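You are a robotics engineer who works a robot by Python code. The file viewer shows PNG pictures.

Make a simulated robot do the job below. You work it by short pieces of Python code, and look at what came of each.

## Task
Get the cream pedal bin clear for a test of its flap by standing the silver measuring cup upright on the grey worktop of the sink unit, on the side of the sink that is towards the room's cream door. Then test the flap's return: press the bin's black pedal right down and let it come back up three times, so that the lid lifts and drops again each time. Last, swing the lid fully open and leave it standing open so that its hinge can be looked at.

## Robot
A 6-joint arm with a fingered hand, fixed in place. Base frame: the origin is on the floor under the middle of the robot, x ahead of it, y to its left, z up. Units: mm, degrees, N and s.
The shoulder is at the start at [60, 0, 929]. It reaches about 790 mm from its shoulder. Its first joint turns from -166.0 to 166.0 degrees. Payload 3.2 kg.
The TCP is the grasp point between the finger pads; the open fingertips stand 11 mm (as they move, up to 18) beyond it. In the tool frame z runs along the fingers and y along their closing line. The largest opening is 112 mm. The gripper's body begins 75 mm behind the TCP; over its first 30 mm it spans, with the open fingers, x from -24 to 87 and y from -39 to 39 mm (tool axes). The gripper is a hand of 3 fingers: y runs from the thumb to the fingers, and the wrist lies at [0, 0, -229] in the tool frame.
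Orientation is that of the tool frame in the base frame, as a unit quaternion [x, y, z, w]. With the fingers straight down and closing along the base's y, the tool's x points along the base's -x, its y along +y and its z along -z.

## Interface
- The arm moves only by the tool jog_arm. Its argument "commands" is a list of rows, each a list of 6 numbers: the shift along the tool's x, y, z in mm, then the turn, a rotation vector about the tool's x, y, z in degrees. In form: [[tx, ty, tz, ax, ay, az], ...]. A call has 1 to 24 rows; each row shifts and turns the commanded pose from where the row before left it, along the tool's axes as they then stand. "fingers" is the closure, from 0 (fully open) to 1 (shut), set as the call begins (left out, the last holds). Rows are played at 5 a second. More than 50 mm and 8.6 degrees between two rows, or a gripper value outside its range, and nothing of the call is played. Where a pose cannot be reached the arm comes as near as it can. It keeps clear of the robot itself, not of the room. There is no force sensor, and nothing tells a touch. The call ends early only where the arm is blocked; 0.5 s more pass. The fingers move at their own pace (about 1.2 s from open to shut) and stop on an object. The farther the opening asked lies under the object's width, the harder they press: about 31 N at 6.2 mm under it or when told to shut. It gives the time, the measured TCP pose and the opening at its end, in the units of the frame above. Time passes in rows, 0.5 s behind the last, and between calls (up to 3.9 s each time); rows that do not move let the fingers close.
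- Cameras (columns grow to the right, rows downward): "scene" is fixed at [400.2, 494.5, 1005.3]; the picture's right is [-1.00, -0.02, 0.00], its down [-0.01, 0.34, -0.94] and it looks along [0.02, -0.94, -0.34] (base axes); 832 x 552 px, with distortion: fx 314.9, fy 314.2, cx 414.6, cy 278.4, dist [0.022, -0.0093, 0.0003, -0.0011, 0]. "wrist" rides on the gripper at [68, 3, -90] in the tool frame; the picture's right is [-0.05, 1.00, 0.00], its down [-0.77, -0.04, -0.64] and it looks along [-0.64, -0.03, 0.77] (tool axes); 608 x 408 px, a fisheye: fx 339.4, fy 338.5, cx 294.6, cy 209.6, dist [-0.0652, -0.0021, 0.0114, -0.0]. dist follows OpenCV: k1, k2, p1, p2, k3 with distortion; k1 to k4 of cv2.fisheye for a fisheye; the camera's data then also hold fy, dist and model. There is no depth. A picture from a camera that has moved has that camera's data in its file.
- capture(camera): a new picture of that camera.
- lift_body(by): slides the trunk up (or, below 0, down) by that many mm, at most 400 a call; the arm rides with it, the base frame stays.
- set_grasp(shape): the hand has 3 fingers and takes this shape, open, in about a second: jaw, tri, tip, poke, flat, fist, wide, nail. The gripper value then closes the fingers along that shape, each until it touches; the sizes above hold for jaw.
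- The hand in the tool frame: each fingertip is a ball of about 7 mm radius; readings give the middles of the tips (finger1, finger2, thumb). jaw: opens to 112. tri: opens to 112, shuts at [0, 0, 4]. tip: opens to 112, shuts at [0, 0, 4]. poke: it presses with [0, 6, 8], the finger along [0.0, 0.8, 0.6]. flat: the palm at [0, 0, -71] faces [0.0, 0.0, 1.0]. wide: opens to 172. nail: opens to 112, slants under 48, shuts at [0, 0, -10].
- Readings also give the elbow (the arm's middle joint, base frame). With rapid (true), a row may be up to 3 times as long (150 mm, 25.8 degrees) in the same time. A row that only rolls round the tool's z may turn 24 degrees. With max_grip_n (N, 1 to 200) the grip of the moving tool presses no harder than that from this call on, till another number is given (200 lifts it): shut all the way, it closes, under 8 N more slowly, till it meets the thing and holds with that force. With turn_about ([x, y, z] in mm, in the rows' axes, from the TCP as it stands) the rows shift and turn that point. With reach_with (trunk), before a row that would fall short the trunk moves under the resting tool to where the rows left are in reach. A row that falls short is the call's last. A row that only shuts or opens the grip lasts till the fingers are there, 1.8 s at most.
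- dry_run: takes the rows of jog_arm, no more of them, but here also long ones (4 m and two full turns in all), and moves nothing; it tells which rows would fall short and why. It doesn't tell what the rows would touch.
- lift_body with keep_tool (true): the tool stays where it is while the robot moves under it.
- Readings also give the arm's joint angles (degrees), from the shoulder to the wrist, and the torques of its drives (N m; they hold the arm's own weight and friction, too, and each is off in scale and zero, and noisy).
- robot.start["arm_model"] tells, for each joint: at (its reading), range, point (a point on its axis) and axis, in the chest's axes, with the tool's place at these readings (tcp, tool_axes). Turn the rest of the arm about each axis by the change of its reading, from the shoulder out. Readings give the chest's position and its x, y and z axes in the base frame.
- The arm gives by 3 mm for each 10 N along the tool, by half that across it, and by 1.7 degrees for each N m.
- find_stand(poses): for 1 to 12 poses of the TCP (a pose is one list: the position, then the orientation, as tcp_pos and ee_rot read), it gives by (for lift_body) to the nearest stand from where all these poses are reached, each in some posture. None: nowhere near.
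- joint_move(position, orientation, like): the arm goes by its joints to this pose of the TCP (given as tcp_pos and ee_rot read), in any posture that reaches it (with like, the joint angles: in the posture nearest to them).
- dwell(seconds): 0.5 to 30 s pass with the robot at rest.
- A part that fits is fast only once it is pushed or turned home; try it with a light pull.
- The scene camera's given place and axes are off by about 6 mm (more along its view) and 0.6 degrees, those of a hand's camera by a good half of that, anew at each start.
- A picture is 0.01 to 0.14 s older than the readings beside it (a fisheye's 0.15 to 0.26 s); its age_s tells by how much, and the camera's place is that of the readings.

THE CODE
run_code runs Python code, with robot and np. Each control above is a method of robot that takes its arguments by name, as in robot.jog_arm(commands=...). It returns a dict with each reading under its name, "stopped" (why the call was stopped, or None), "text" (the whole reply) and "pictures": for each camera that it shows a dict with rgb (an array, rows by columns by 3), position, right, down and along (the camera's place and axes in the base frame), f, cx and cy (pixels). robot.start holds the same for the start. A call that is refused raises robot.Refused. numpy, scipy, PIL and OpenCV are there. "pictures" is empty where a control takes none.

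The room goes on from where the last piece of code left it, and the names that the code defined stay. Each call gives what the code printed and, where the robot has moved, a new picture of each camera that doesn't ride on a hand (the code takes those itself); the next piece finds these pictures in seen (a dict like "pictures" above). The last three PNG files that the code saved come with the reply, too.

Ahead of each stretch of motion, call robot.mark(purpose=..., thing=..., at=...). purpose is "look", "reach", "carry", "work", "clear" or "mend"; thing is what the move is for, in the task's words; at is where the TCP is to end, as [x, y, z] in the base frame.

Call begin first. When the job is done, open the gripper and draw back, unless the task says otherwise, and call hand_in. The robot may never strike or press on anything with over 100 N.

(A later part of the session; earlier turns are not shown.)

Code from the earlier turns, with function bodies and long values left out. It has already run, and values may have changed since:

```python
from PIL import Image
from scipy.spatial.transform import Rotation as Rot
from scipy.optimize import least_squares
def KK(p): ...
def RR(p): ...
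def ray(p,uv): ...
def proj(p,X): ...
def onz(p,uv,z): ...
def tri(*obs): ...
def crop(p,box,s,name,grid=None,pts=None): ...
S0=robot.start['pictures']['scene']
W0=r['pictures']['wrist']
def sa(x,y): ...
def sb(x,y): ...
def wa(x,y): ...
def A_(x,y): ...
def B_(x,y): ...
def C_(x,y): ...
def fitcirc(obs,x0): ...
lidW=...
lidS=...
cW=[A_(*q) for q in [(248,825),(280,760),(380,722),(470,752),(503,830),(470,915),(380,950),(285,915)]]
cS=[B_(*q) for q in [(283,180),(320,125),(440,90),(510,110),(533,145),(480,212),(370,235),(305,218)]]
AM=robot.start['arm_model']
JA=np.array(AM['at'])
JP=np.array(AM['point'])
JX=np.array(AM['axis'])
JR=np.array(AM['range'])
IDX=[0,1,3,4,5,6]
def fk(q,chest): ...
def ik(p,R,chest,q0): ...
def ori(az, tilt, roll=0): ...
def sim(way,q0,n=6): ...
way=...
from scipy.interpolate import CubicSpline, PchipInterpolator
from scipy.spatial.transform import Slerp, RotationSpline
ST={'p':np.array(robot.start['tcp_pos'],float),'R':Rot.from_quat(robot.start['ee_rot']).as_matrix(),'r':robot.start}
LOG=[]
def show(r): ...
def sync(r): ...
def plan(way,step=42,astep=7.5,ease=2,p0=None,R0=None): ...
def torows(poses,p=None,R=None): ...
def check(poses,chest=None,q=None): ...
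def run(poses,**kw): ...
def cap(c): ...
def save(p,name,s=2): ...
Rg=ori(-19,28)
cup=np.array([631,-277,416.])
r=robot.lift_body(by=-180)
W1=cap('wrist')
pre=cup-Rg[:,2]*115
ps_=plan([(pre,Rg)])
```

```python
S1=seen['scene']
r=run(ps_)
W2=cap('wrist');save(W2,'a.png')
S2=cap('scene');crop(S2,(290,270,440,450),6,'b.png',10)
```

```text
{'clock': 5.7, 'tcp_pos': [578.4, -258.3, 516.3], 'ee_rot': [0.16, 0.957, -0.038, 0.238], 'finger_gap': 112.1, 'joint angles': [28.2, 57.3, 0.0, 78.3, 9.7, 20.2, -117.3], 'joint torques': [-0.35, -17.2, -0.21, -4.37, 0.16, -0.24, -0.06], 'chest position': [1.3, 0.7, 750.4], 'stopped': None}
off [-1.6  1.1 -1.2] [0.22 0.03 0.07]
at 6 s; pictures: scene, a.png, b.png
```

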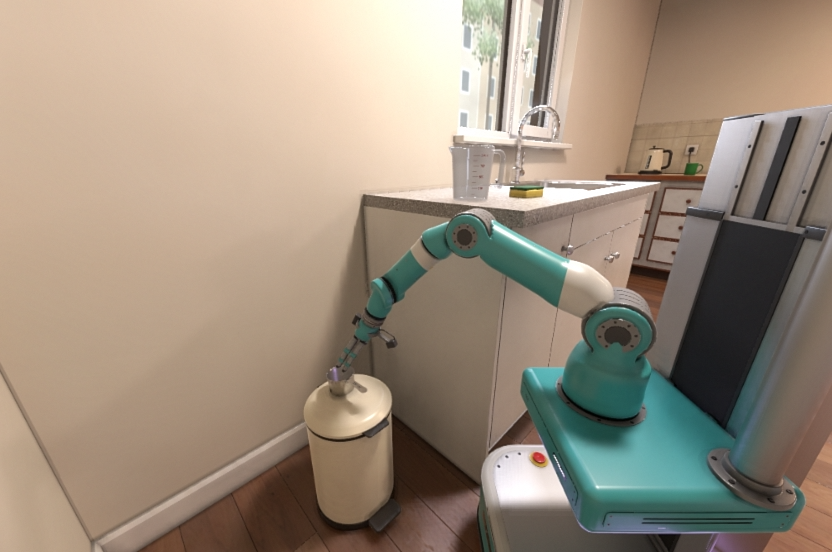

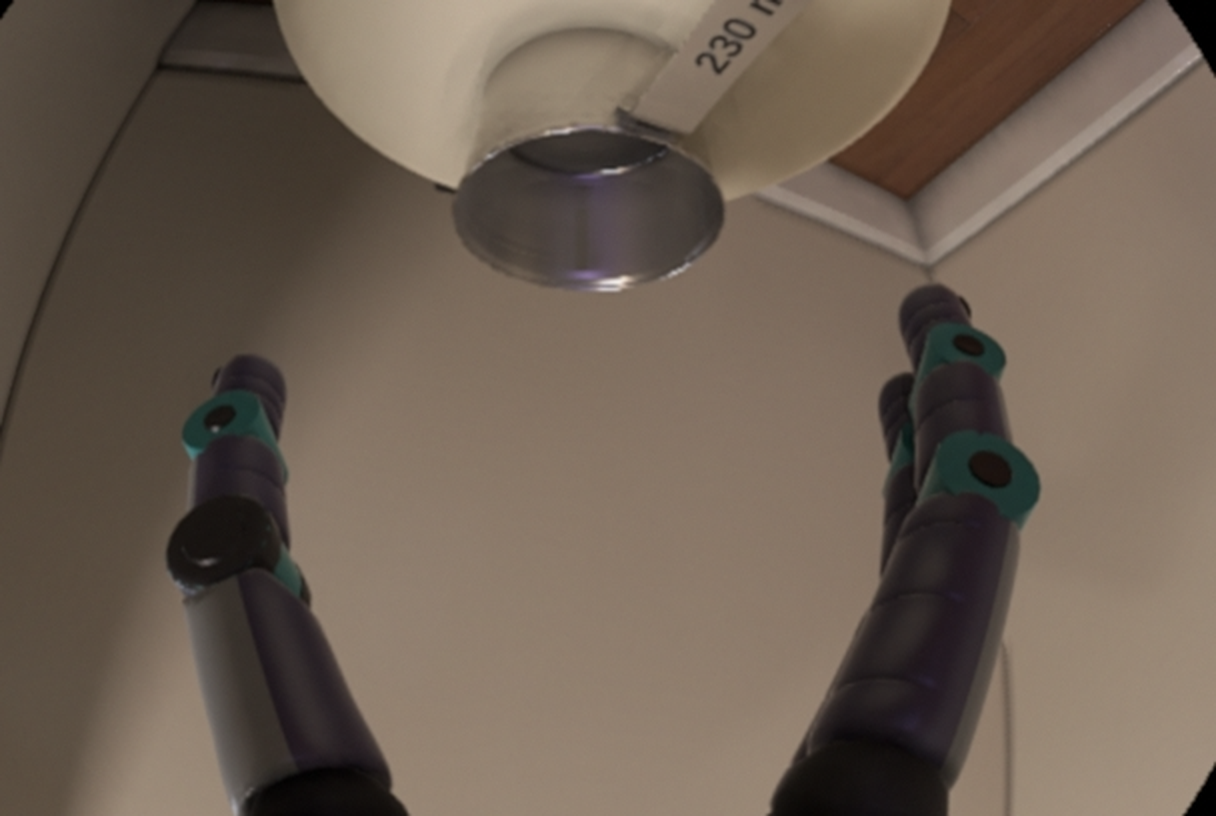

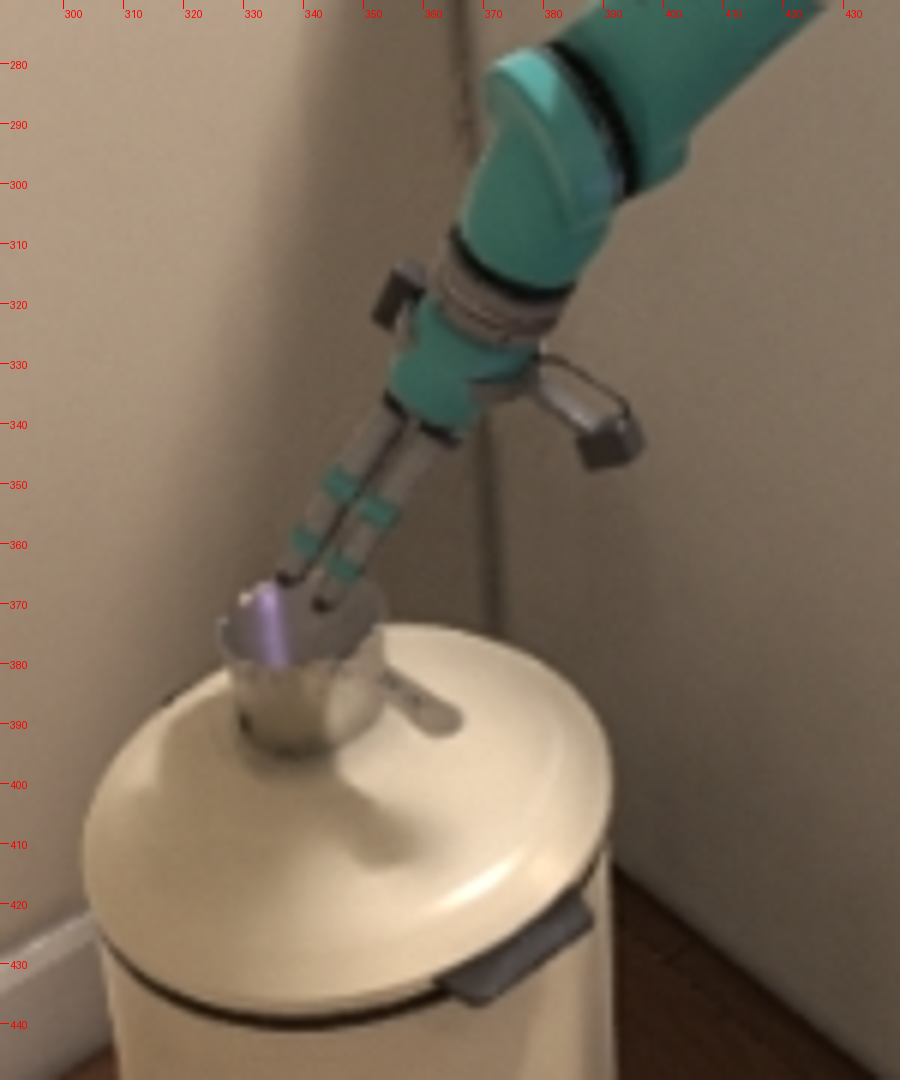

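```python
def tips(r): return np.array(r['tcp_pos'])+(Rot.from_quat(r['ee_rot']).as_matrix()@np.array(r['fingertips']).T).T
R2=LOG[-1]
T0=tips(robot.start);T1=T0+[0,-.8,905.9-1085.1];T2=tips(R2)
print(proj(S0,T0),proj(S1,T1),proj(S2,T2))
for nm,S,T,box in(('s0',S0,T0,(420,100,460,140)),('s1',S1,T1,(418,200,458,240)),('s2',S2,T2,(322,345,362,385))):
    crop(S,box,12,nm+'.png',10,T)
im=Image.new('RGB',(1440,480))
for i,n in enumerate(('s0','s1','s2')): im.paste(Image.open(n+'.png'),(480*i,0))
im.save('a.png')
crop(W2,(60,0,520,260),3,'b.png',20,T2)
crop(W2,(210,0,420,160),7,'c.png',10)
```

```text
[[446.59 117.97]
 [434.74 118.25]
 [437.54 126.35]] [[443.25 224.28]
 [432.67 224.36]
 [435.56 214.31]] [[346.29 367.84]
 [340.25 363.4 ]
 [366.64 341.91]]
at 6 s; pictures: a.png, b.png, c.png
```

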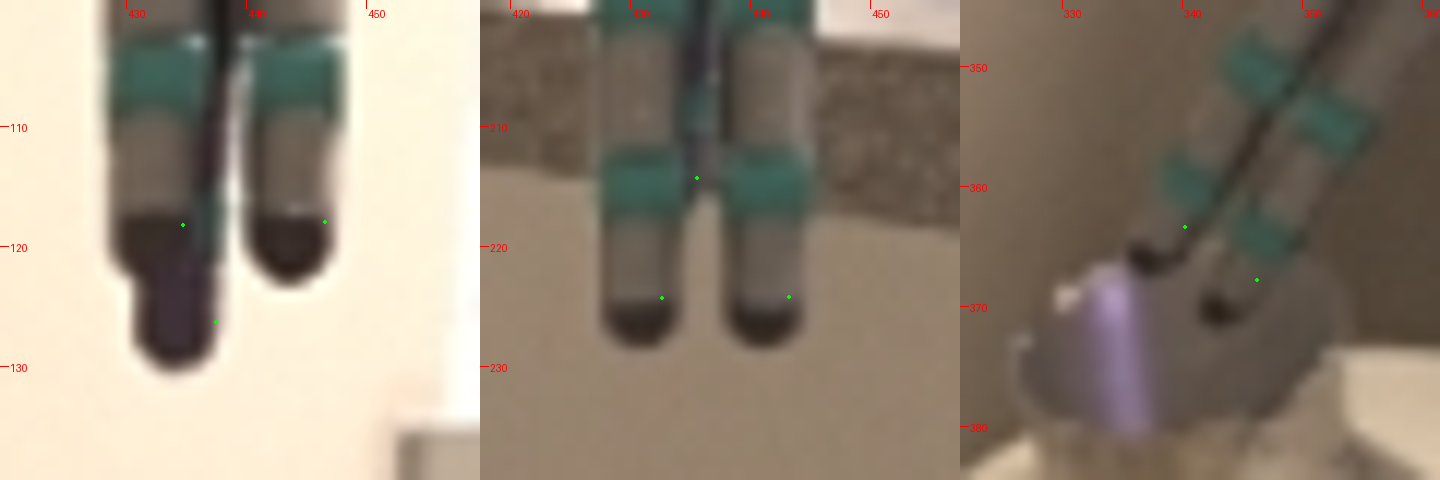

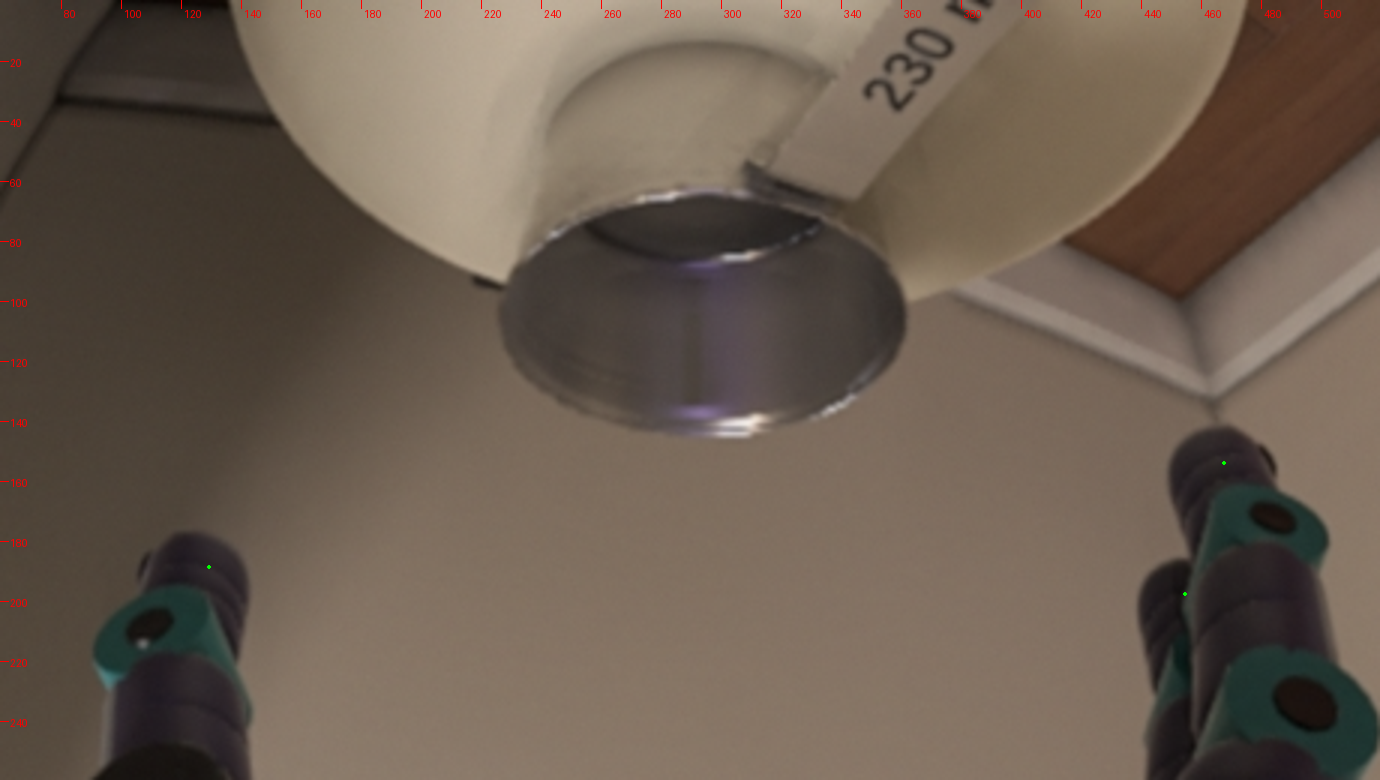

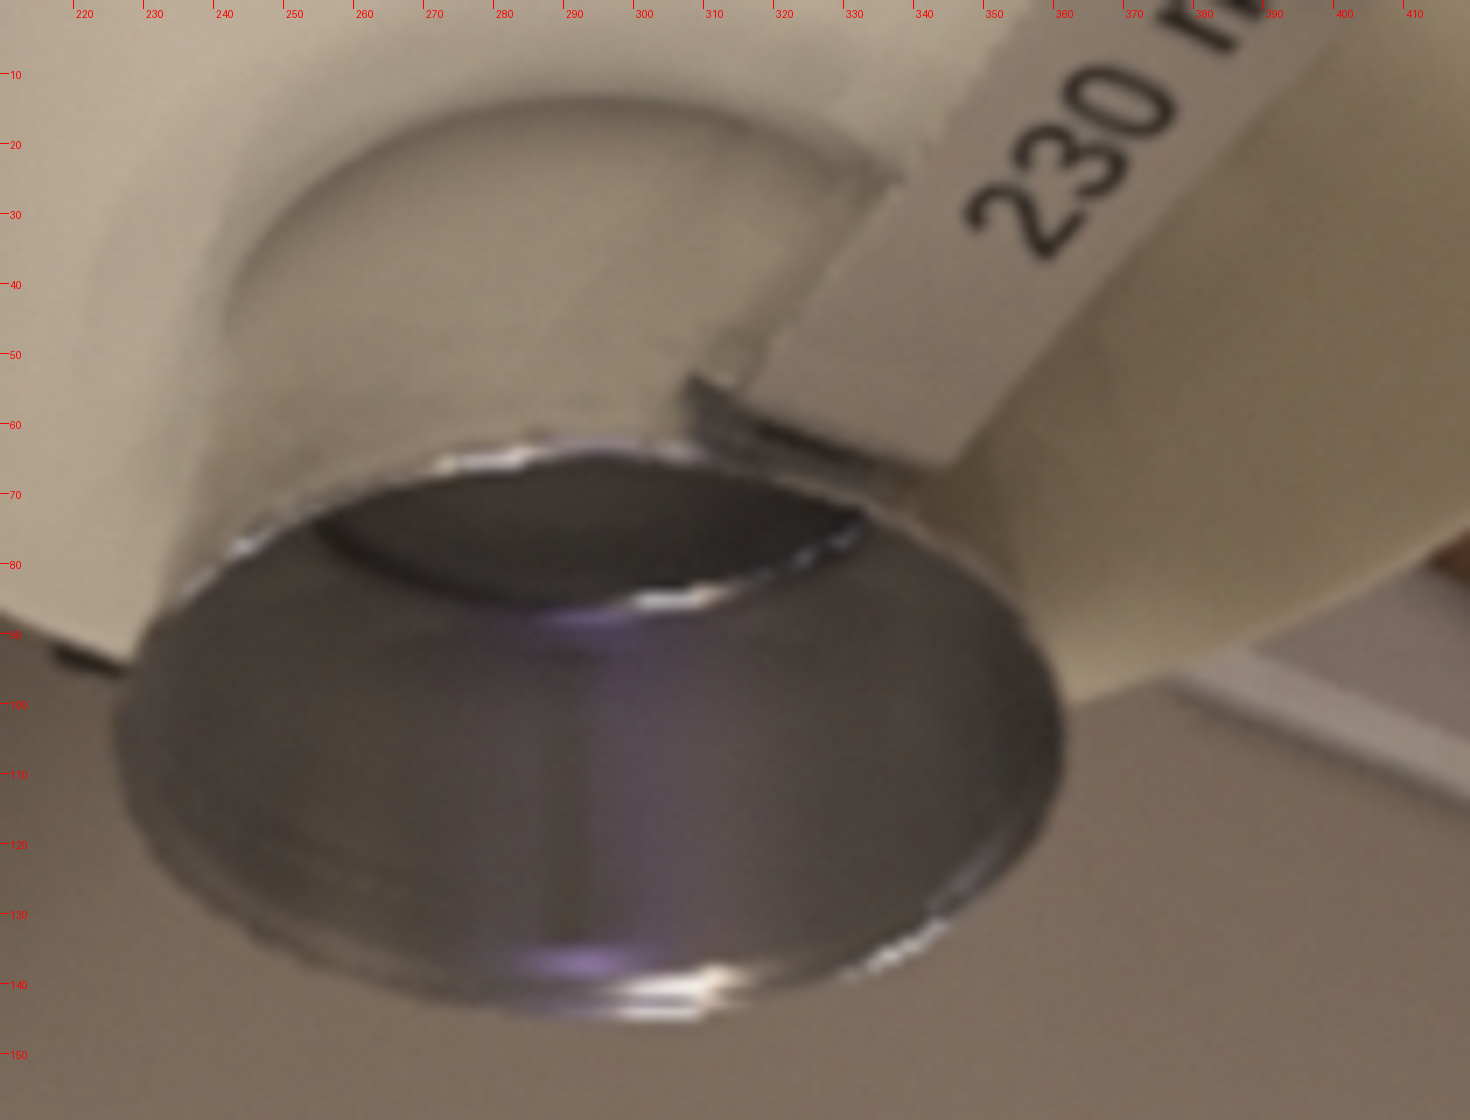

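```python
CAL=np.zeros(12)
def adj(p,cal=None):
    cal=CAL if cal is None else cal
    c=cal[6:] if p['model']=='fisheye' else cal[:6]
    M=RR(p);M2=Rot.from_rotvec(np.radians(c[3:])).as_matrix()@M
    q=dict(p);q['position']=np.array(p['position'])+M.T@c[:3];q['right'],q['down'],q['along']=M2;return q
def D_(x,y): return (210+x/7-.5,y/7-.5)
KN=[(S0,T0[0],(443.6,119.6),.6),(S0,T0[1],(431.8,119.7),.6),(S0,T0[2],(434.1,127.3),.6),(S1,T1[0],(441,225.3),.6),(S1,T1[1],(430.8,225.3),.6),(S2,T2[0],(343.3,369.3),.8),(S2,T2[1],(337.7,365.3),.8),
(W2,T2[2],(126.2,192.7),2.5),(W2,T2[0],(466.2,158.3),2.5),(W2,T2[1],(453.8,201),2.5)]
crop(W1,(190,20,330,185),7,'a.png',10)
PT={'tab1':[(W0,A_(700,280)),(S0,B_(848,618))],'tab2':[(W0,A_(852,415)),(S0,B_(680,748))],
'ped1':[(W0,A_(735,68)),(S0,C_(830,358))],'ped2':[(W0,A_(890,200)),(S0,C_(610,560))],
'cornerTop':[(W0,wa(668,429)),(W1,wa(678,490)),(W2,(60+1213/3-.5,401/3-.5)),(S0,(93,541))],
'cornerFloor':[(W0,wa(665,393)),(W1,wa(675,448)),(W2,(60+1181/3-.5,298/3-.5))],
'ubTop':[(W0,wa(308,170)),(W1,wa(265,209)),(W2,(60+57/3-.5,100/3-.5))],
'wtback':[(S0,sb(95,540)),(W0,(48/4-.5,1017/4-.5))]}
rimW2=[D_(*q) for q in [(112,720),(150,615),(300,502),(450,452),(590,436),(760,462),(920,520),(1020,610),(1066,735),(1025,855),(900,962),(660,1022),(420,1000),(250,935),(150,845)]]
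footW2=[D_(*q) for q in [(225,305),(290,205),(420,122),(590,94),(750,115),(870,162)]]
footS=[B_(*q) for q in [(312,310),(345,348),(410,365),(480,345),(525,300)]]
CI={'rim':([(W2,q) for q in rimW2]+[(W0,q) for q in cW]+[(S0,q) for q in cS],[630,-277,434,38]),
'foot':([(W2,q) for q in footW2]+[(S0,q) for q in footS],[630,-277,380,33])}
def circres(p,uv,x):
    th=np.linspace(0,2*np.pi,361);c=proj(p,np.c_[x[0]+x[3]*np.cos(th),x[1]+x[3]*np.sin(th),np.full(361,x[2])])
    out=[]
    for q in uv:
        d=np.linalg.norm(c[:-1]-q,axis=1);i=d.argmin();t=c[i+1]-c[i-1 if i else -2];t/=np.linalg.norm(t);e=q-c[i];out.append(e[0]*t[1]-e[1]*t[0])
    return out
def BA(verbose=True):
    global CAL,SOL
    x0=np.r_[CAL,np.concatenate([tri(*o)[0] for o in PT.values()]),np.concatenate([v[1] for v in CI.values()])]
    def f(x,parts=False):
        cal=x[:12];res={'prior':cal/np.array([4,4,7,.5,.5,.5,2.5,2.5,3.5,.35,.35,.35])};cache={}
        def A(p):
            if id(p) not in cache: cache[id(p)]=adj(p,cal)
            return cache[id(p)]
        res['known']=np.concatenate([(proj(A(p),X)[0]-uv)/s for p,X,uv,s in KN]);k=12
        for n,o in PT.items():
            res[n]=np.concatenate([(proj(A(p),x[k:k+3])[0]-uv)/1. for p,uv in o]);k+=3
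        for n,(o,_) in CI.items():
            rr=[]
            for pid in dict.fromkeys(id(p) for p,_ in o):
                pp=[p for p,_ in o if id(p)==pid][0];rr+=circres(A(pp),np.array([uv for p,uv in o if id(p)==pid]),x[k:k+4])
            res[n]=np.array(rr)/1.;k+=4
        return res if parts else np.concatenate(list(res.values()))
    s=least_squares(f,x0,loss='soft_l1',diff_step=None,x_scale=1.);CAL=s.x[:12];k=12;SOL={};res=f(s.x,True)
    print('cal',CAL,'known',np.round(res['known'],1))
    for n in PT: SOL[n]=s.x[k:k+3];print(n,SOL[n],np.round(res[n],1));k+=3
    for n in CI: SOL[n]=s.x[k:k+4];print(n,SOL[n],np.round(res[n],1));k+=4
BA()
```

```text
cal [-1.26 -0.84 -0.06 -0.11 -0.55 -0.2   0.62 -1.83  0.14  0.25 -0.04  0.17] known [ 0.2 -0.5  0.1 -0.2  0.8  0.5 -0.5  0.  -1.2  0.2  0.7 -0.   0.1 -0.6
  0.4 -0.5  0.1 -0.1 -0.2  0.1]
tab1 [ 477.69 -173.    355.23] [-0.   0.1  0.1  0. ]
tab2 [ 523.11 -128.25  352.65] [ 0.  -0.7 -0.6 -0.1]
ped1 [ 447.02 -159.7    48.36] [ 0.  -0.4 -0.3 -0. ]
ped2 [510.35 -98.76  48.38] [-0.   0.2  0.1  0. ]
cornerTop [1223.35  -36.46  103.7 ] [ 0.2  0.6 -0.8  0.5  0.5 -0.8  0.1 -0. ]
cornerFloor [1203.56  -36.49    4.48] [-0.2  0.4 -1.4  0.2  0.9 -0.5]
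ubTop [ 600.47 -662.6   110.06] [-0.3  0.5  0.4  0.2 -0.3 -0.3]
wtback [ 597.4  -663.46  911.08] [-0.1 -0.1 -0.  -0.1]
rim [ 625.95 -274.82  440.46   38.62] [-0.9 -1.6 -0.2  0.2  0.1  1.2  0.3  0.2 -0.5 -0.7 -1.   0.4  1.7  1.5
  0.7 -0.2  0.2  0.5 -0.2  0.6  0.3  0.  -0.3 -0.3 -0.3 -0.2 -0.1 -0.1
  0.3  0.5  0.1]
foot [ 623.77 -271.97  395.05   36.2 ] [ 0.1 -0.2 -0.4  0.4  0.6 -0.6  0.1  0.3 -0.4 -0.2  0.5]
at 6 s; pictures: a.png
```

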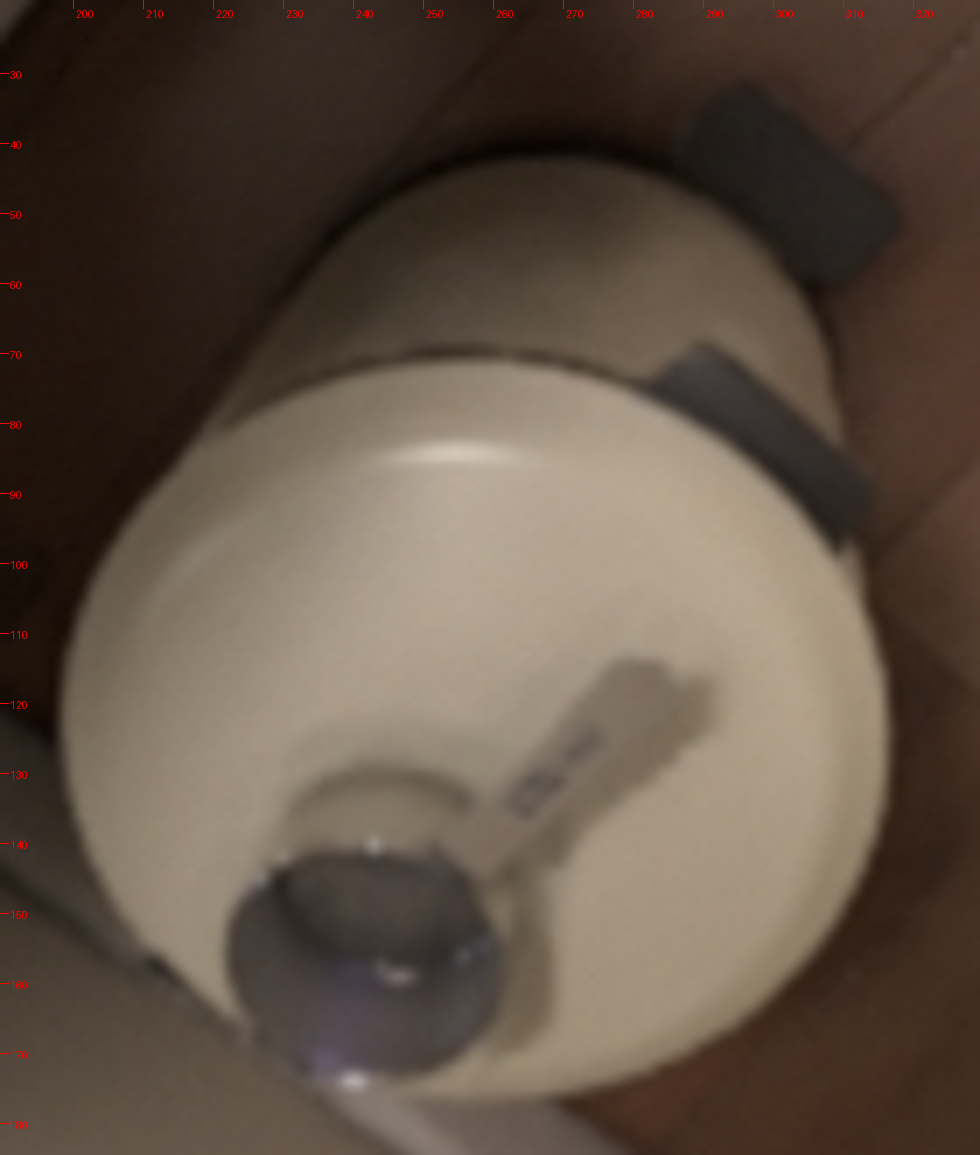

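```python
def E_(x,y): return (190+x/7-.5,20+y/7-.5)
rimW1=[E_(*q) for q in [(227,950),(262,880),(370,848),(455,875),(505,960),(470,1045),(370,1082),(270,1040)]]
footW1=[E_(*q) for q in [(282,820),(320,780),(385,765),(450,785)]]
def circ3(c,a,r,n=361):
    a=a/np.linalg.norm(a);e1=np.cross(a,[0,1,0]);e1/=np.linalg.norm(e1);e2=np.cross(a,e1);th=np.linspace(0,2*np.pi,n)
    return c+r*(np.outer(np.cos(th),e1)+np.outer(np.sin(th),e2))
def cres(p,uv,C):
    c=proj(adj(p),C);out=[]
    for q in np.array(uv):
        d=np.linalg.norm(c[:-1]-q,axis=1);i=d.argmin();t=c[i+1]-c[i-1 if i else -2];t/=np.linalg.norm(t);e=q-c[i];out.append(e[0]*t[1]-e[1]*t[0])
    return out
def f(x):
    a=np.array([x[3],x[4],1]);a/=np.linalg.norm(a);top=circ3(x[:3],a,x[5]);bot=circ3(x[:3]-a*x[6],a,x[7])
    return np.r_[cres(W2,rimW2,top),cres(W0,cW,top),cres(W1,rimW1,top),cres(S0,cS,top),cres(W2,footW2,bot),cres(S0,footS,bot),cres(W1,footW1,bot)]
s=least_squares(f,[626,-275,440,0,0,38.6,50,34]);print(np.round(s.x,3).tolist(),np.round(s.fun,1));CUP=s.x
print('handle end',tri((adj(W0),A_(648,558)),(adj(S0),B_(635,330)),(adj(W1),E_(655,665))))
# inner floor far edge
a=np.array([CUP[3],CUP[4],1]);a/=np.linalg.norm(a)
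inn=[D_(*q) for q in [(320,530),(420,588),(560,610),(700,595),(850,535)]]
for h in (45,48,51,54,57):
    print(h,np.round(cres(W2,inn,circ3(CUP[:3]-a*h,a,CUP[7]-2)),1))
crop(adj(W2),(210,0,420,160),7,'c.png',10,np.r_[circ3(CUP[:3],a,CUP[5],60),circ3(CUP[:3]-a*CUP[6],a,CUP[7],60)])
```

```text
[625.93, -274.853, 440.411, 0.008, -0.04, 38.978, 49.113, 36.207] [-0.3 -0.5  0.4  0.1 -0.4  0.2 -0.7 -0.2  0.3  0.7 -0.3 -0.2  0.3  0.
 -0.1 -0.2  0.5  0.5 -0.3  0.6  0.5  0.  -0.4 -0.1  0.9  1.3  0.3  0.1
  0.1 -0.5 -0.3 -0.2 -0.5 -0.6 -0.2  0.   0.1  0.2 -0.   0.2  0.4  0.
  0.4  0.  -1.5  0.6  0.9 -0.  -0.   0.4 -0.3 -0.4 -0.   0.6]
handle end (array([ 539.99, -189.82,  445.21]), [0.7, 0.4, 0.3])
45 [2.6 2.9 4.3 5.3 4.9]
48 [0.2 0.  1.4 2.4 2.4]
51 [-2.3 -2.7 -1.5 -0.4 -0.2]
54 [-4.8 -5.5 -4.4 -3.2 -2.7]
57 [-7.2 -8.2 -7.2 -6.  -5.2]
at 6 s; pictures: c.png
```

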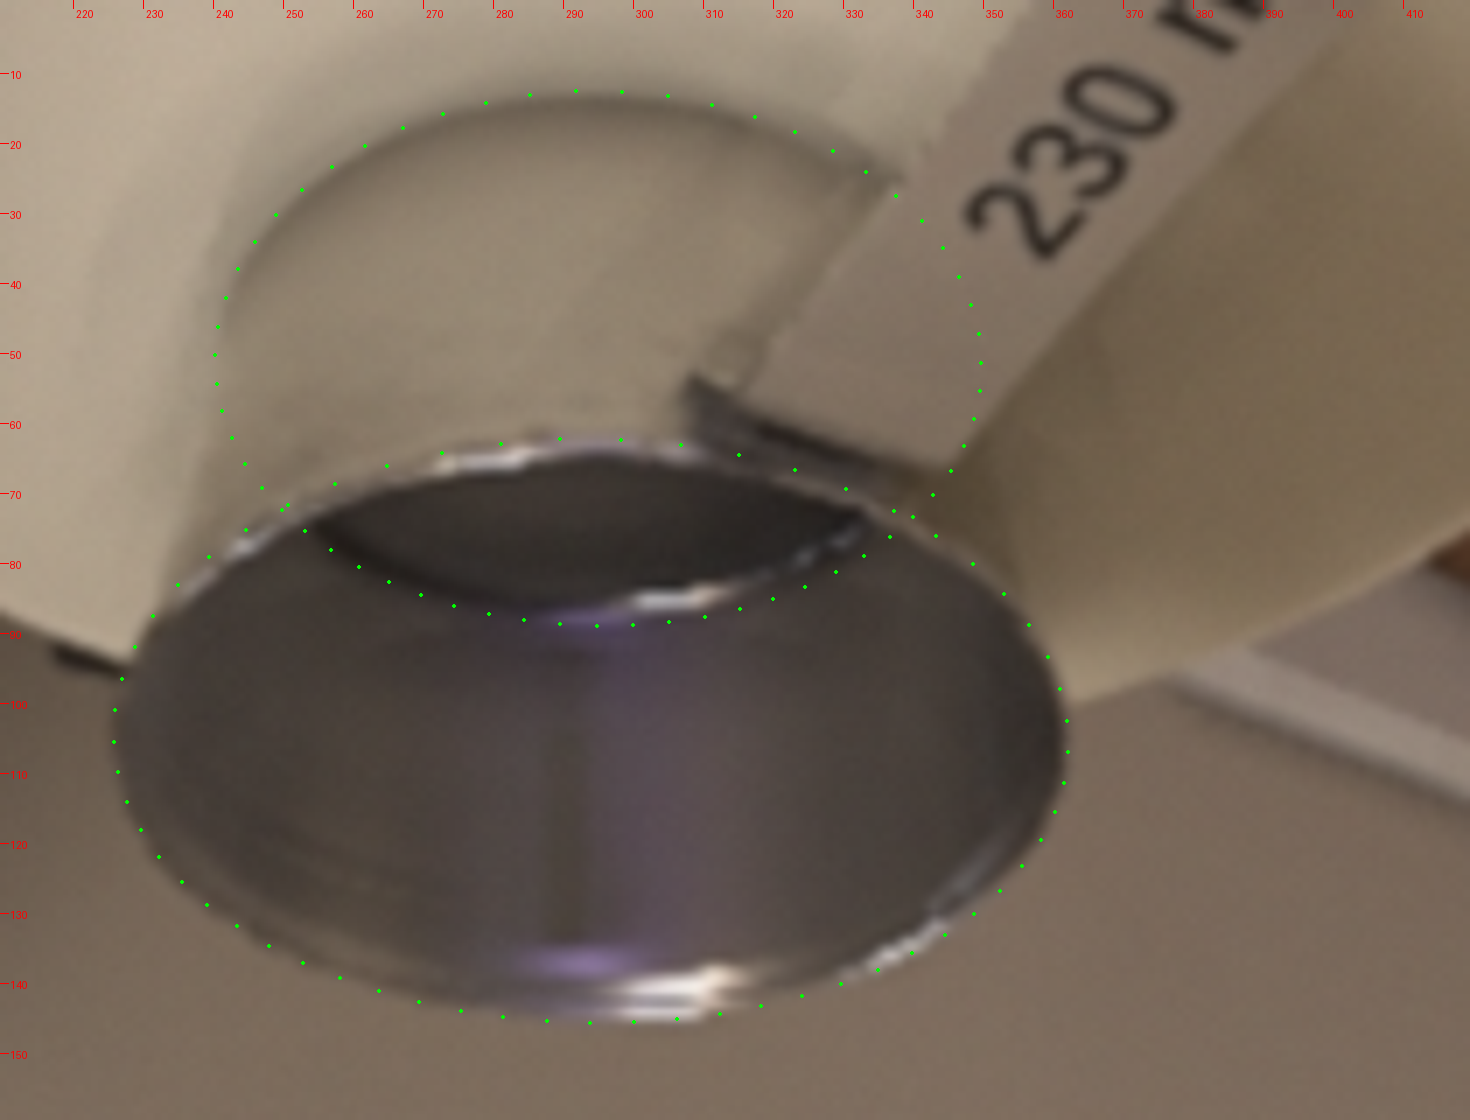

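```python
G=np.array([626,-275,423.])
robot.mark(purpose='reach',thing='silver measuring cup',at=G.tolist())
r=run(plan([(G,Rg)],step=28))
W3=cap('wrist');save(W3,'a.png')
print(tips(r))
Wa=adj(W3)
crop(Wa,(100,20,520,320),3,'b.png',20,np.r_[circ3(CUP[:3],a,CUP[5],60),circ3(CUP[:3]-a*CUP[6],a,CUP[7],60)])
```

```text
{'clock': 7.4, 'tcp_pos': [625.6, -272.7, 422.9], 'ee_rot': [0.16, 0.957, -0.038, 0.238], 'finger_gap': 112.1, 'joint angles': [27.3, 81.3, 0.0, 47.3, 2.7, 27.9, -113.3], 'joint torques': [-0.55, -18.03, -0.17, -5.0, 0.09, -0.28, 0.02], 'chest position': [1.3, 0.7, 750.4], 'stopped': None}
off [-0.4  2.3 -0.1] [0.22 0.03 0.07]
[[ 639.92 -211.72  414.38]
 [ 656.52 -217.97  423.42]
 [ 606.75 -333.03  418.74]]
at 7 s; pictures: scene, a.png, b.png
```

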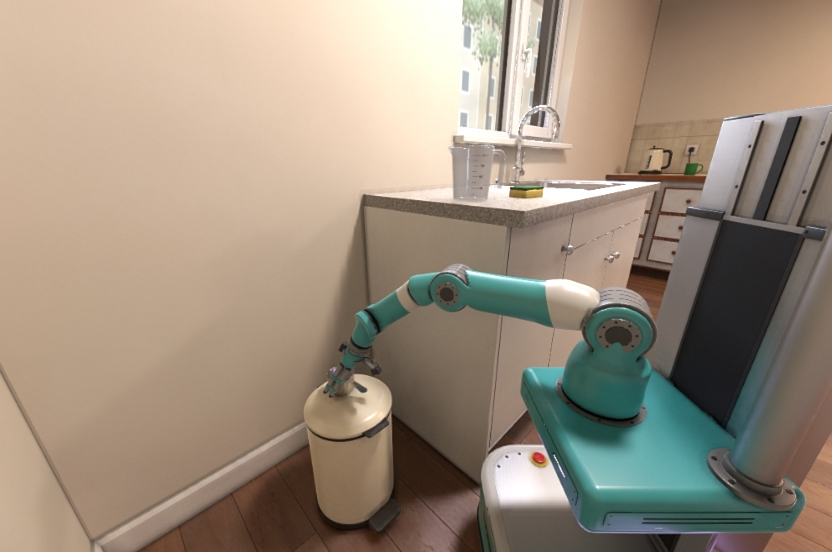

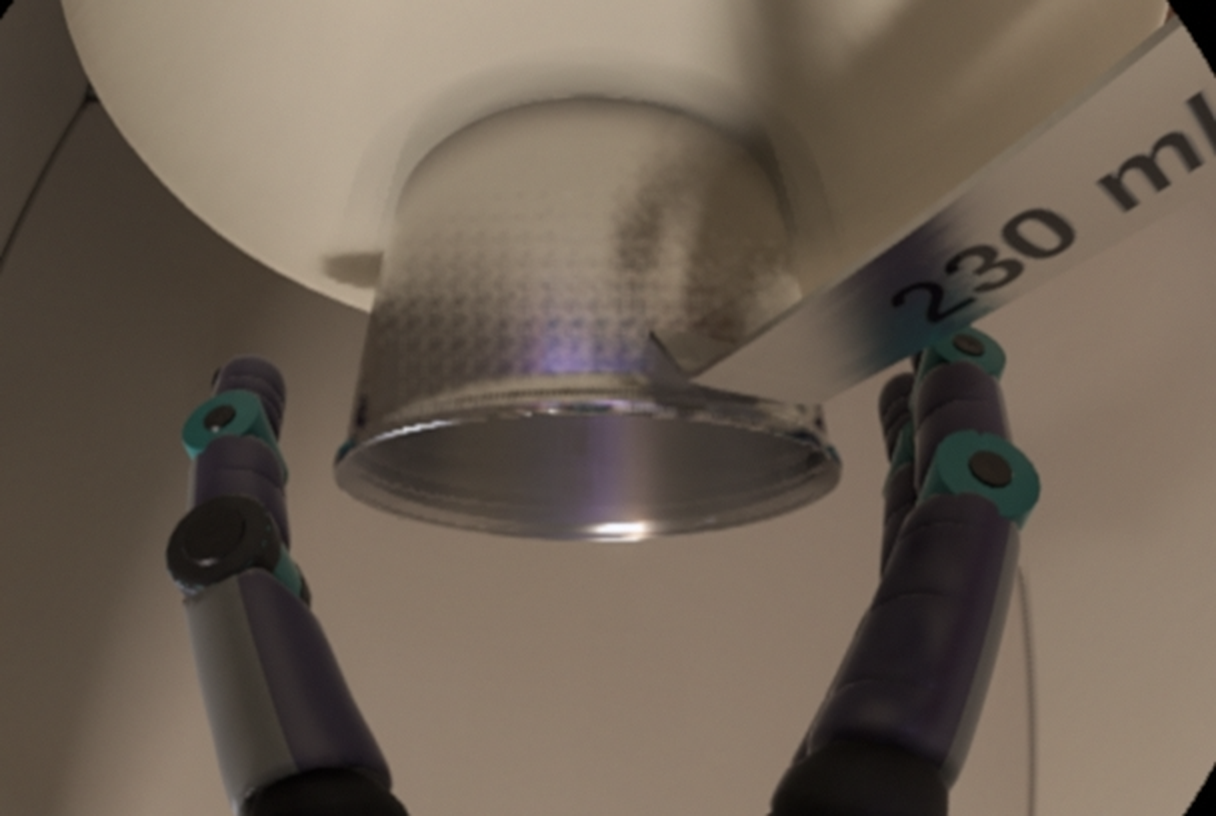

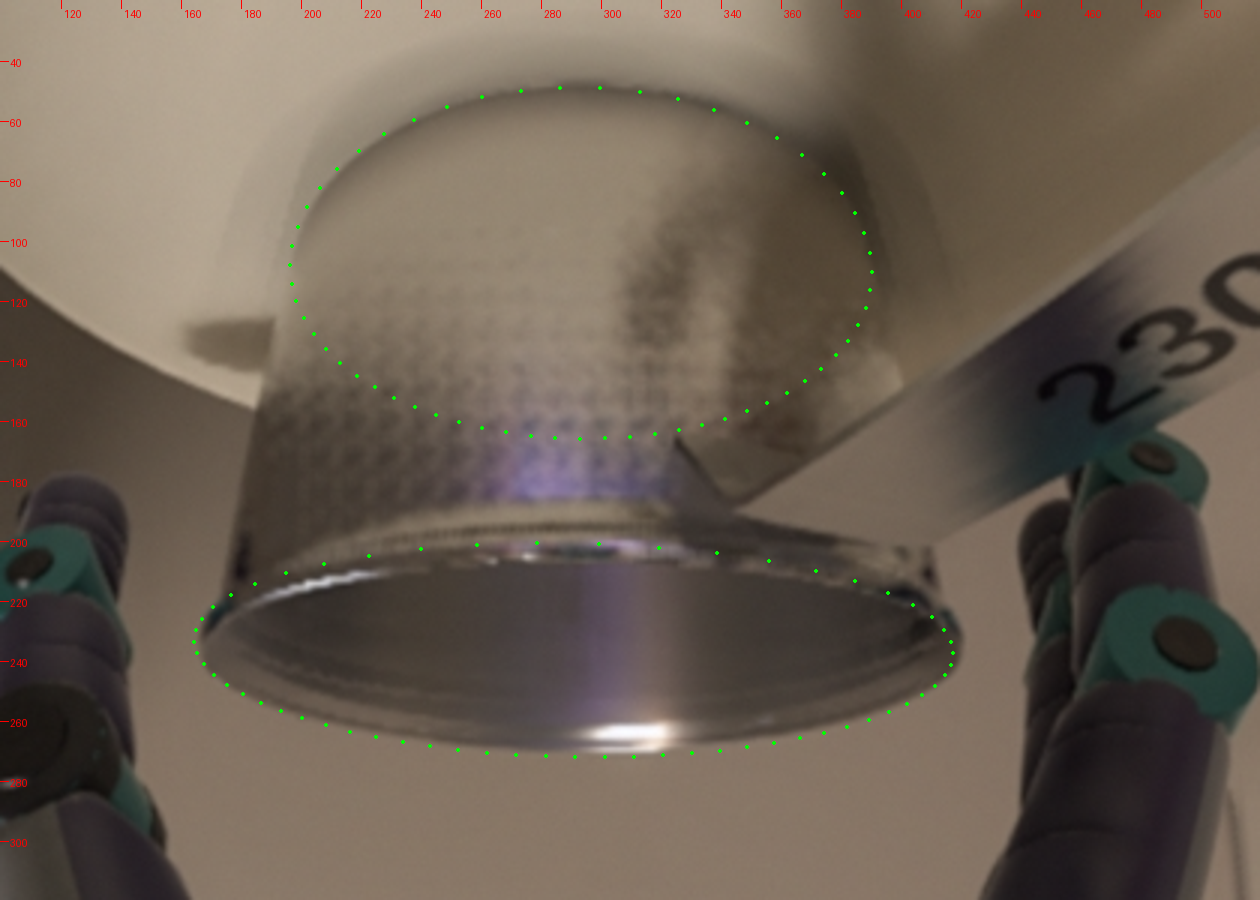

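```python
r=run([(ST['p'],ST['R'])],fingers=1.0,max_grip_n=15);print(r['fingertips'])
W4=cap('wrist');save(W4,'a.png')
crop(adj(W4),(100,20,520,320),3,'b.png',20,np.r_[circ3(CUP[:3],a,CUP[5],60),circ3(CUP[:3]-a*CUP[6],a,CUP[7],60)])
# worktop items with the adjusted scene camera
Sa=adj(S0)
def F_(x,y): return (440+x/7-.5,120+y/7-.5)
for z in (906,909,912):
    print(z,{n:np.round(onz(Sa,q,z)[:2]).tolist() for n,q in dict(back=sb(95,540),front=F_(595,638),jugL=F_(95,555),jugR=F_(332,555),jugF=F_(220,572),spL=F_(485,538),spM=F_(605,546),spR=F_(718,538),fe=F_(1000,535)).items()})
    print([np.round(onz(adj(W0),(x/4-.5,y/4-.5),z)[:2].sum(),1) for x,y in [(48,1017),(70,760),(110,520),(180,280),(310,0)]])
print([np.round(onz(adj(W1),wa(*q),0)[:2].sum(),1) for q in [(292,182),(350,90),(420,0)]])
```

```text
{'clock': 9.7, 'tcp_pos': [625.7, -272.8, 422.8], 'ee_rot': [0.16, 0.958, -0.038, 0.237], 'finger_gap': 71.6, 'joint angles': [27.3, 81.3, 0.0, 47.5, 2.8, 27.7, -113.3], 'joint torques': [-0.4, -18.44, -0.21, -4.94, 0.1, -0.15, -0.01], 'chest position': [1.3, 0.7, 750.4], 'stopped': None}
off [-0.3  2.2 -0.2] [0.24 0.17 0.08]
[[10.1, 41.8, 4.6], [-9.7, 40.5, 4.5], [0.1, -42.6, 3.9]]
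906 {'back': [607.0, -722.0], 'front': [148.0, -272.0], 'jugL': [288.0, -563.0], 'jugR': [177.0, -563.0], 'jugF': [241.0, -488.0], 'spL': [83.0, -650.0], 'spM': [37.0, -607.0], 'spR': [-32.0, -648.0], 'fe': [-178.0, -662.0]}
[np.float64(-70.1), np.float64(-71.8), np.float64(-76.4), np.float64(-78.1), np.float64(-75.4)]
909 {'back': [601.0, -685.0], 'front': [155.0, -249.0], 'jugL': [291.0, -532.0], 'jugR': [184.0, -532.0], 'jugF': [246.0, -458.0], 'spL': [93.0, -616.0], 'spM': [48.0, -574.0], 'spR': [-19.0, -614.0], 'fe': [-161.0, -627.0]}
[np.float64(-67.7), np.float64(-69.4), np.float64(-74.0), np.float64(-75.7), np.float64(-73.0)]
912 {'back': [595.0, -649.0], 'front': [163.0, -226.0], 'jugL': [294.0, -500.0], 'jugR': [191.0, -500.0], 'jugF': [251.0, -429.0], 'spL': [102.0, -582.0], 'spM': [59.0, -541.0], 'spR': [-6.0, -580.0], 'fe': [-143.0, -592.0]}
[np.float64(-65.3), np.float64(-67.0), np.float64(-71.5), np.float64(-73.2), np.float64(-70.5)]
[np.float64(-66.1), np.float64(-74.5), np.float64(-75.4)]
at 10 s; pictures: scene, a.png, b.png
```

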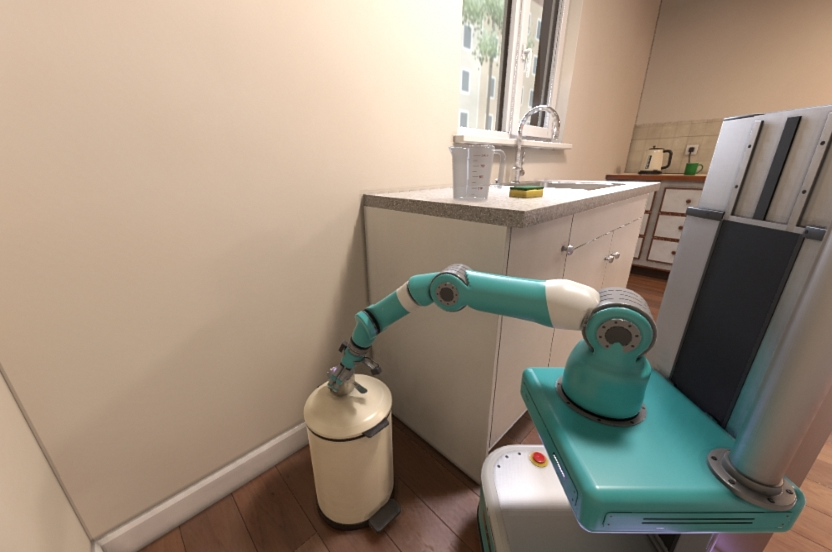

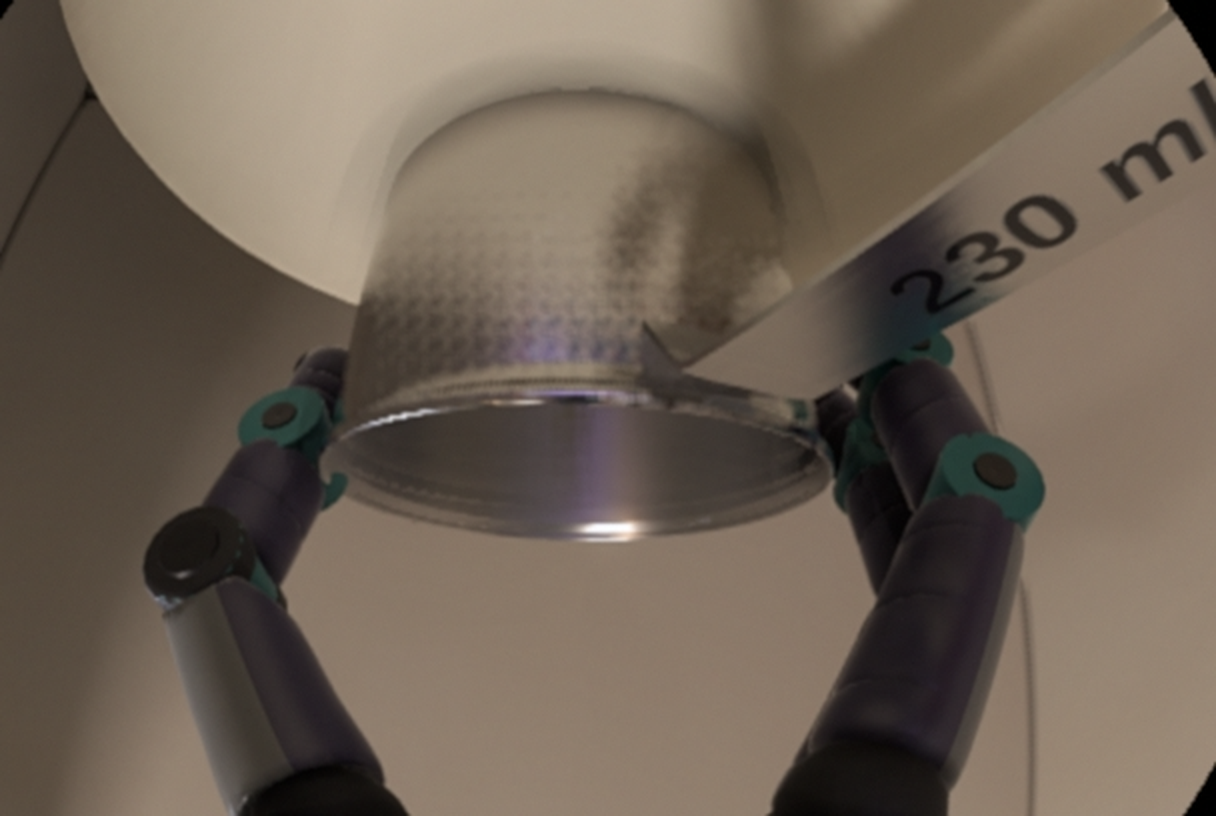

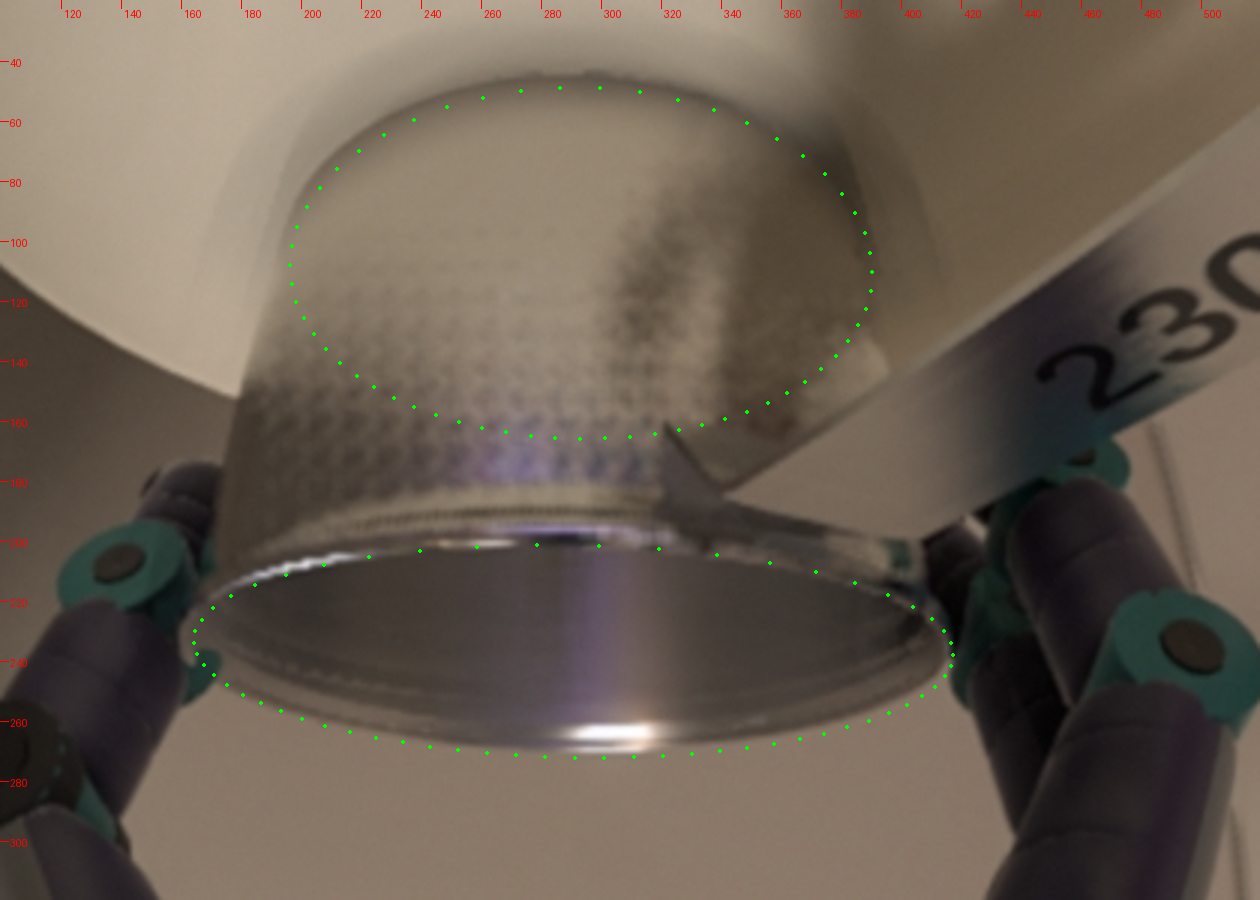

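```python
def align(a,b):
    v=np.cross(a,b);return Rot.from_rotvec(v/np.linalg.norm(v)*np.arccos(np.clip(a@b,-1,1))).as_matrix()
Rup=align(a,np.array([0,0,1.]))@Rg
def yaw(d,R): return Rot.from_euler('z',d,degrees=True).as_matrix()@R
way=[([622,-271,480],Rg),([565,-240,650],yaw(-2,Rup)),([450,-200,855],yaw(-8,Rup)),([365,-205,970],yaw(-16,Rup)),([270,-270,1003],yaw(-34,Rup)),([190,-335,1000],yaw(-48,Rup))]
ps_=plan(way,step=43);print(len(ps_));check(ps_)
print(robot.dry_run(commands=torows(ps_))['text'])
```

```text
22
[ 626. -274.  437.] [  27.   79.   50.    3.   28. -113.] 0.0 el [ 324. -136.  775.] wr [ 524. -239.  639.]
[ 623. -272.  465.] [  27.   73.   55.    2.   28. -113.] 0.0 el [ 321. -134.  802.] wr [ 522. -237.  667.]
[ 618. -268.  507.] [  27.   66.   62.    1.   29. -111.] 0.0 el [ 313. -128.  841.] wr [ 516. -231.  709.]
[ 607. -261.  547.] [  26.   58.   69.   -1.   28. -109.] 0.0 el [ 300. -120.  879.] wr [ 505. -222.  748.]
[ 592. -253.  587.] [  26.   50.   76.   -3.   29. -107.] 0.0 el [ 283. -109.  914.] wr [ 490. -211.  787.]
[ 576. -245.  625.] [  26.   43.   82.   -6.   31. -105.] 0.0 el [263. -98. 945.] wr [ 474. -200.  825.]
[ 559. -237.  663.] [  26.   36.   86.   -8.   34. -104.] 0.0 el [241. -86. 970.] wr [ 458. -190.  863.]
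[ 541. -229.  701.] [  25.   29.   88.  -11.   38. -103.] 0.0 el [218. -74. 992.] wr [ 441. -179.  900.]
[ 522. -219.  737.] [  25.   23.   90.  -13.   43. -102.] 0.0 el [ 193.  -62. 1010.] wr [ 423. -168.  937.]
[ 501. -211.  773.] [  25.   17.   92.  -15.   49. -102.] 0.0 el [ 168.  -50. 1023.] wr [ 403. -158.  973.]
[ 479. -204.  809.] [  25.   12.   91.  -18.   56. -103.] 0.0 el [ 144.  -39. 1033.] wr [ 382. -149. 1009.]
[ 457. -200.  845.] [  26.    7.   90.  -20.   64. -106.] 0.0 el [ 123.  -30. 1040.] wr [ 360. -144. 1044.]
[ 434. -200.  881.] [  27.    4.   86.  -23.   72. -108.] 0.0 el [ 106.  -23. 1044.] wr [ 340. -141. 1080.]
[ 412. -201.  917.] [  28.    1.   80.  -27.   82. -111.] 0.0 el [  96.  -19. 1045.] wr [ 320. -138. 1117.]
[ 387. -203.  951.] [  30.   -0.   75.  -31.   92. -115.] 0.0 el [  87.  -16. 1046.] wr [ 297. -136. 1151.]
[ 354. -208.  976.] [  33.   -3.   71.  -35.  100. -117.] 0.0 el [  76.  -10. 1048.] wr [ 270. -134. 1176.]
[ 321. -228.  992.] [  38.   -4.   68.  -37.  105. -119.] 0.0 el [  72.   -9. 1048.] wr [ 245. -146. 1191.]
[ 289. -255. 1001.] [  46.   -3.   65.  -38.  108. -122.] 0.0 el [  72.  -12. 1048.] wr [ 222. -166. 1201.]
[ 255. -281. 1003.] [  53.   -3.   65.  -38.  109. -124.] 0.0 el [  71.  -14. 1048.] wr [ 198. -185. 1202.]
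[ 222. -308. 1002.] [  61.   -2.   64.  -37.  109. -125.] 0.0 el [  71.  -20. 1047.] wr [ 175. -206. 1202.]
[ 201. -326. 1001.] [  66.   -1.   63.  -36.  108. -126.] 0.0 el [  72.  -27. 1047.] wr [ 160. -222. 1201.]
[ 190. -335. 1000.] [  68.   -0.   62.  -36.  108. -126.] 0.0 el [  72.  -31. 1046.] wr [ 153. -230. 1200.]
every row is in reach
fingertips at the last pose, as now bent (base frame): [[225.0, -313.0, 989.0], [232.0, -329.0, 999.0], [151.0, -353.0, 998.0]]
at 10 s; pictures: scene
```

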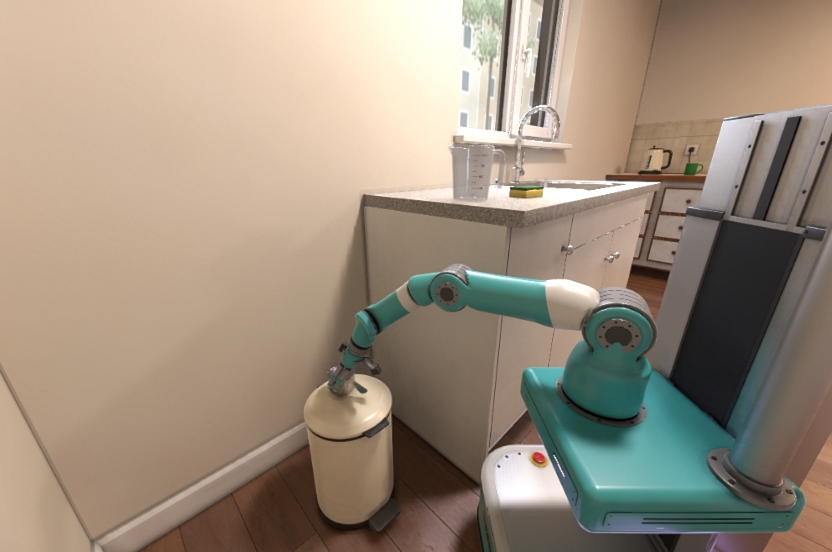

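```python
robot.mark(purpose='carry',thing='silver measuring cup',at=[155,-389,943])
r=run(ps_)
W5=cap('wrist');save(W5,'a.png')
S5=cap('scene');crop(S5,(430,100,600,240),8,'b.png',10)
```

```text
{'clock': 14.8, 'tcp_pos': [191.6, -333.4, 999.8], 'ee_rot': [0.531, 0.809, -0.154, 0.202], 'finger_gap': 70.0, 'joint angles': [67.5, -0.4, 0.0, 62.4, -35.9, 107.6, -125.7], 'joint torques': [-0.21, -5.48, -0.24, -5.03, -0.05, -0.17, -0.05], 'chest position': [1.3, 0.7, 750.4], 'stopped': None}
off [ 1.6  1.6 -0.2] [-0.13 -0.08 -0.05]
at 15 s; pictures: scene, a.png, b.png
```

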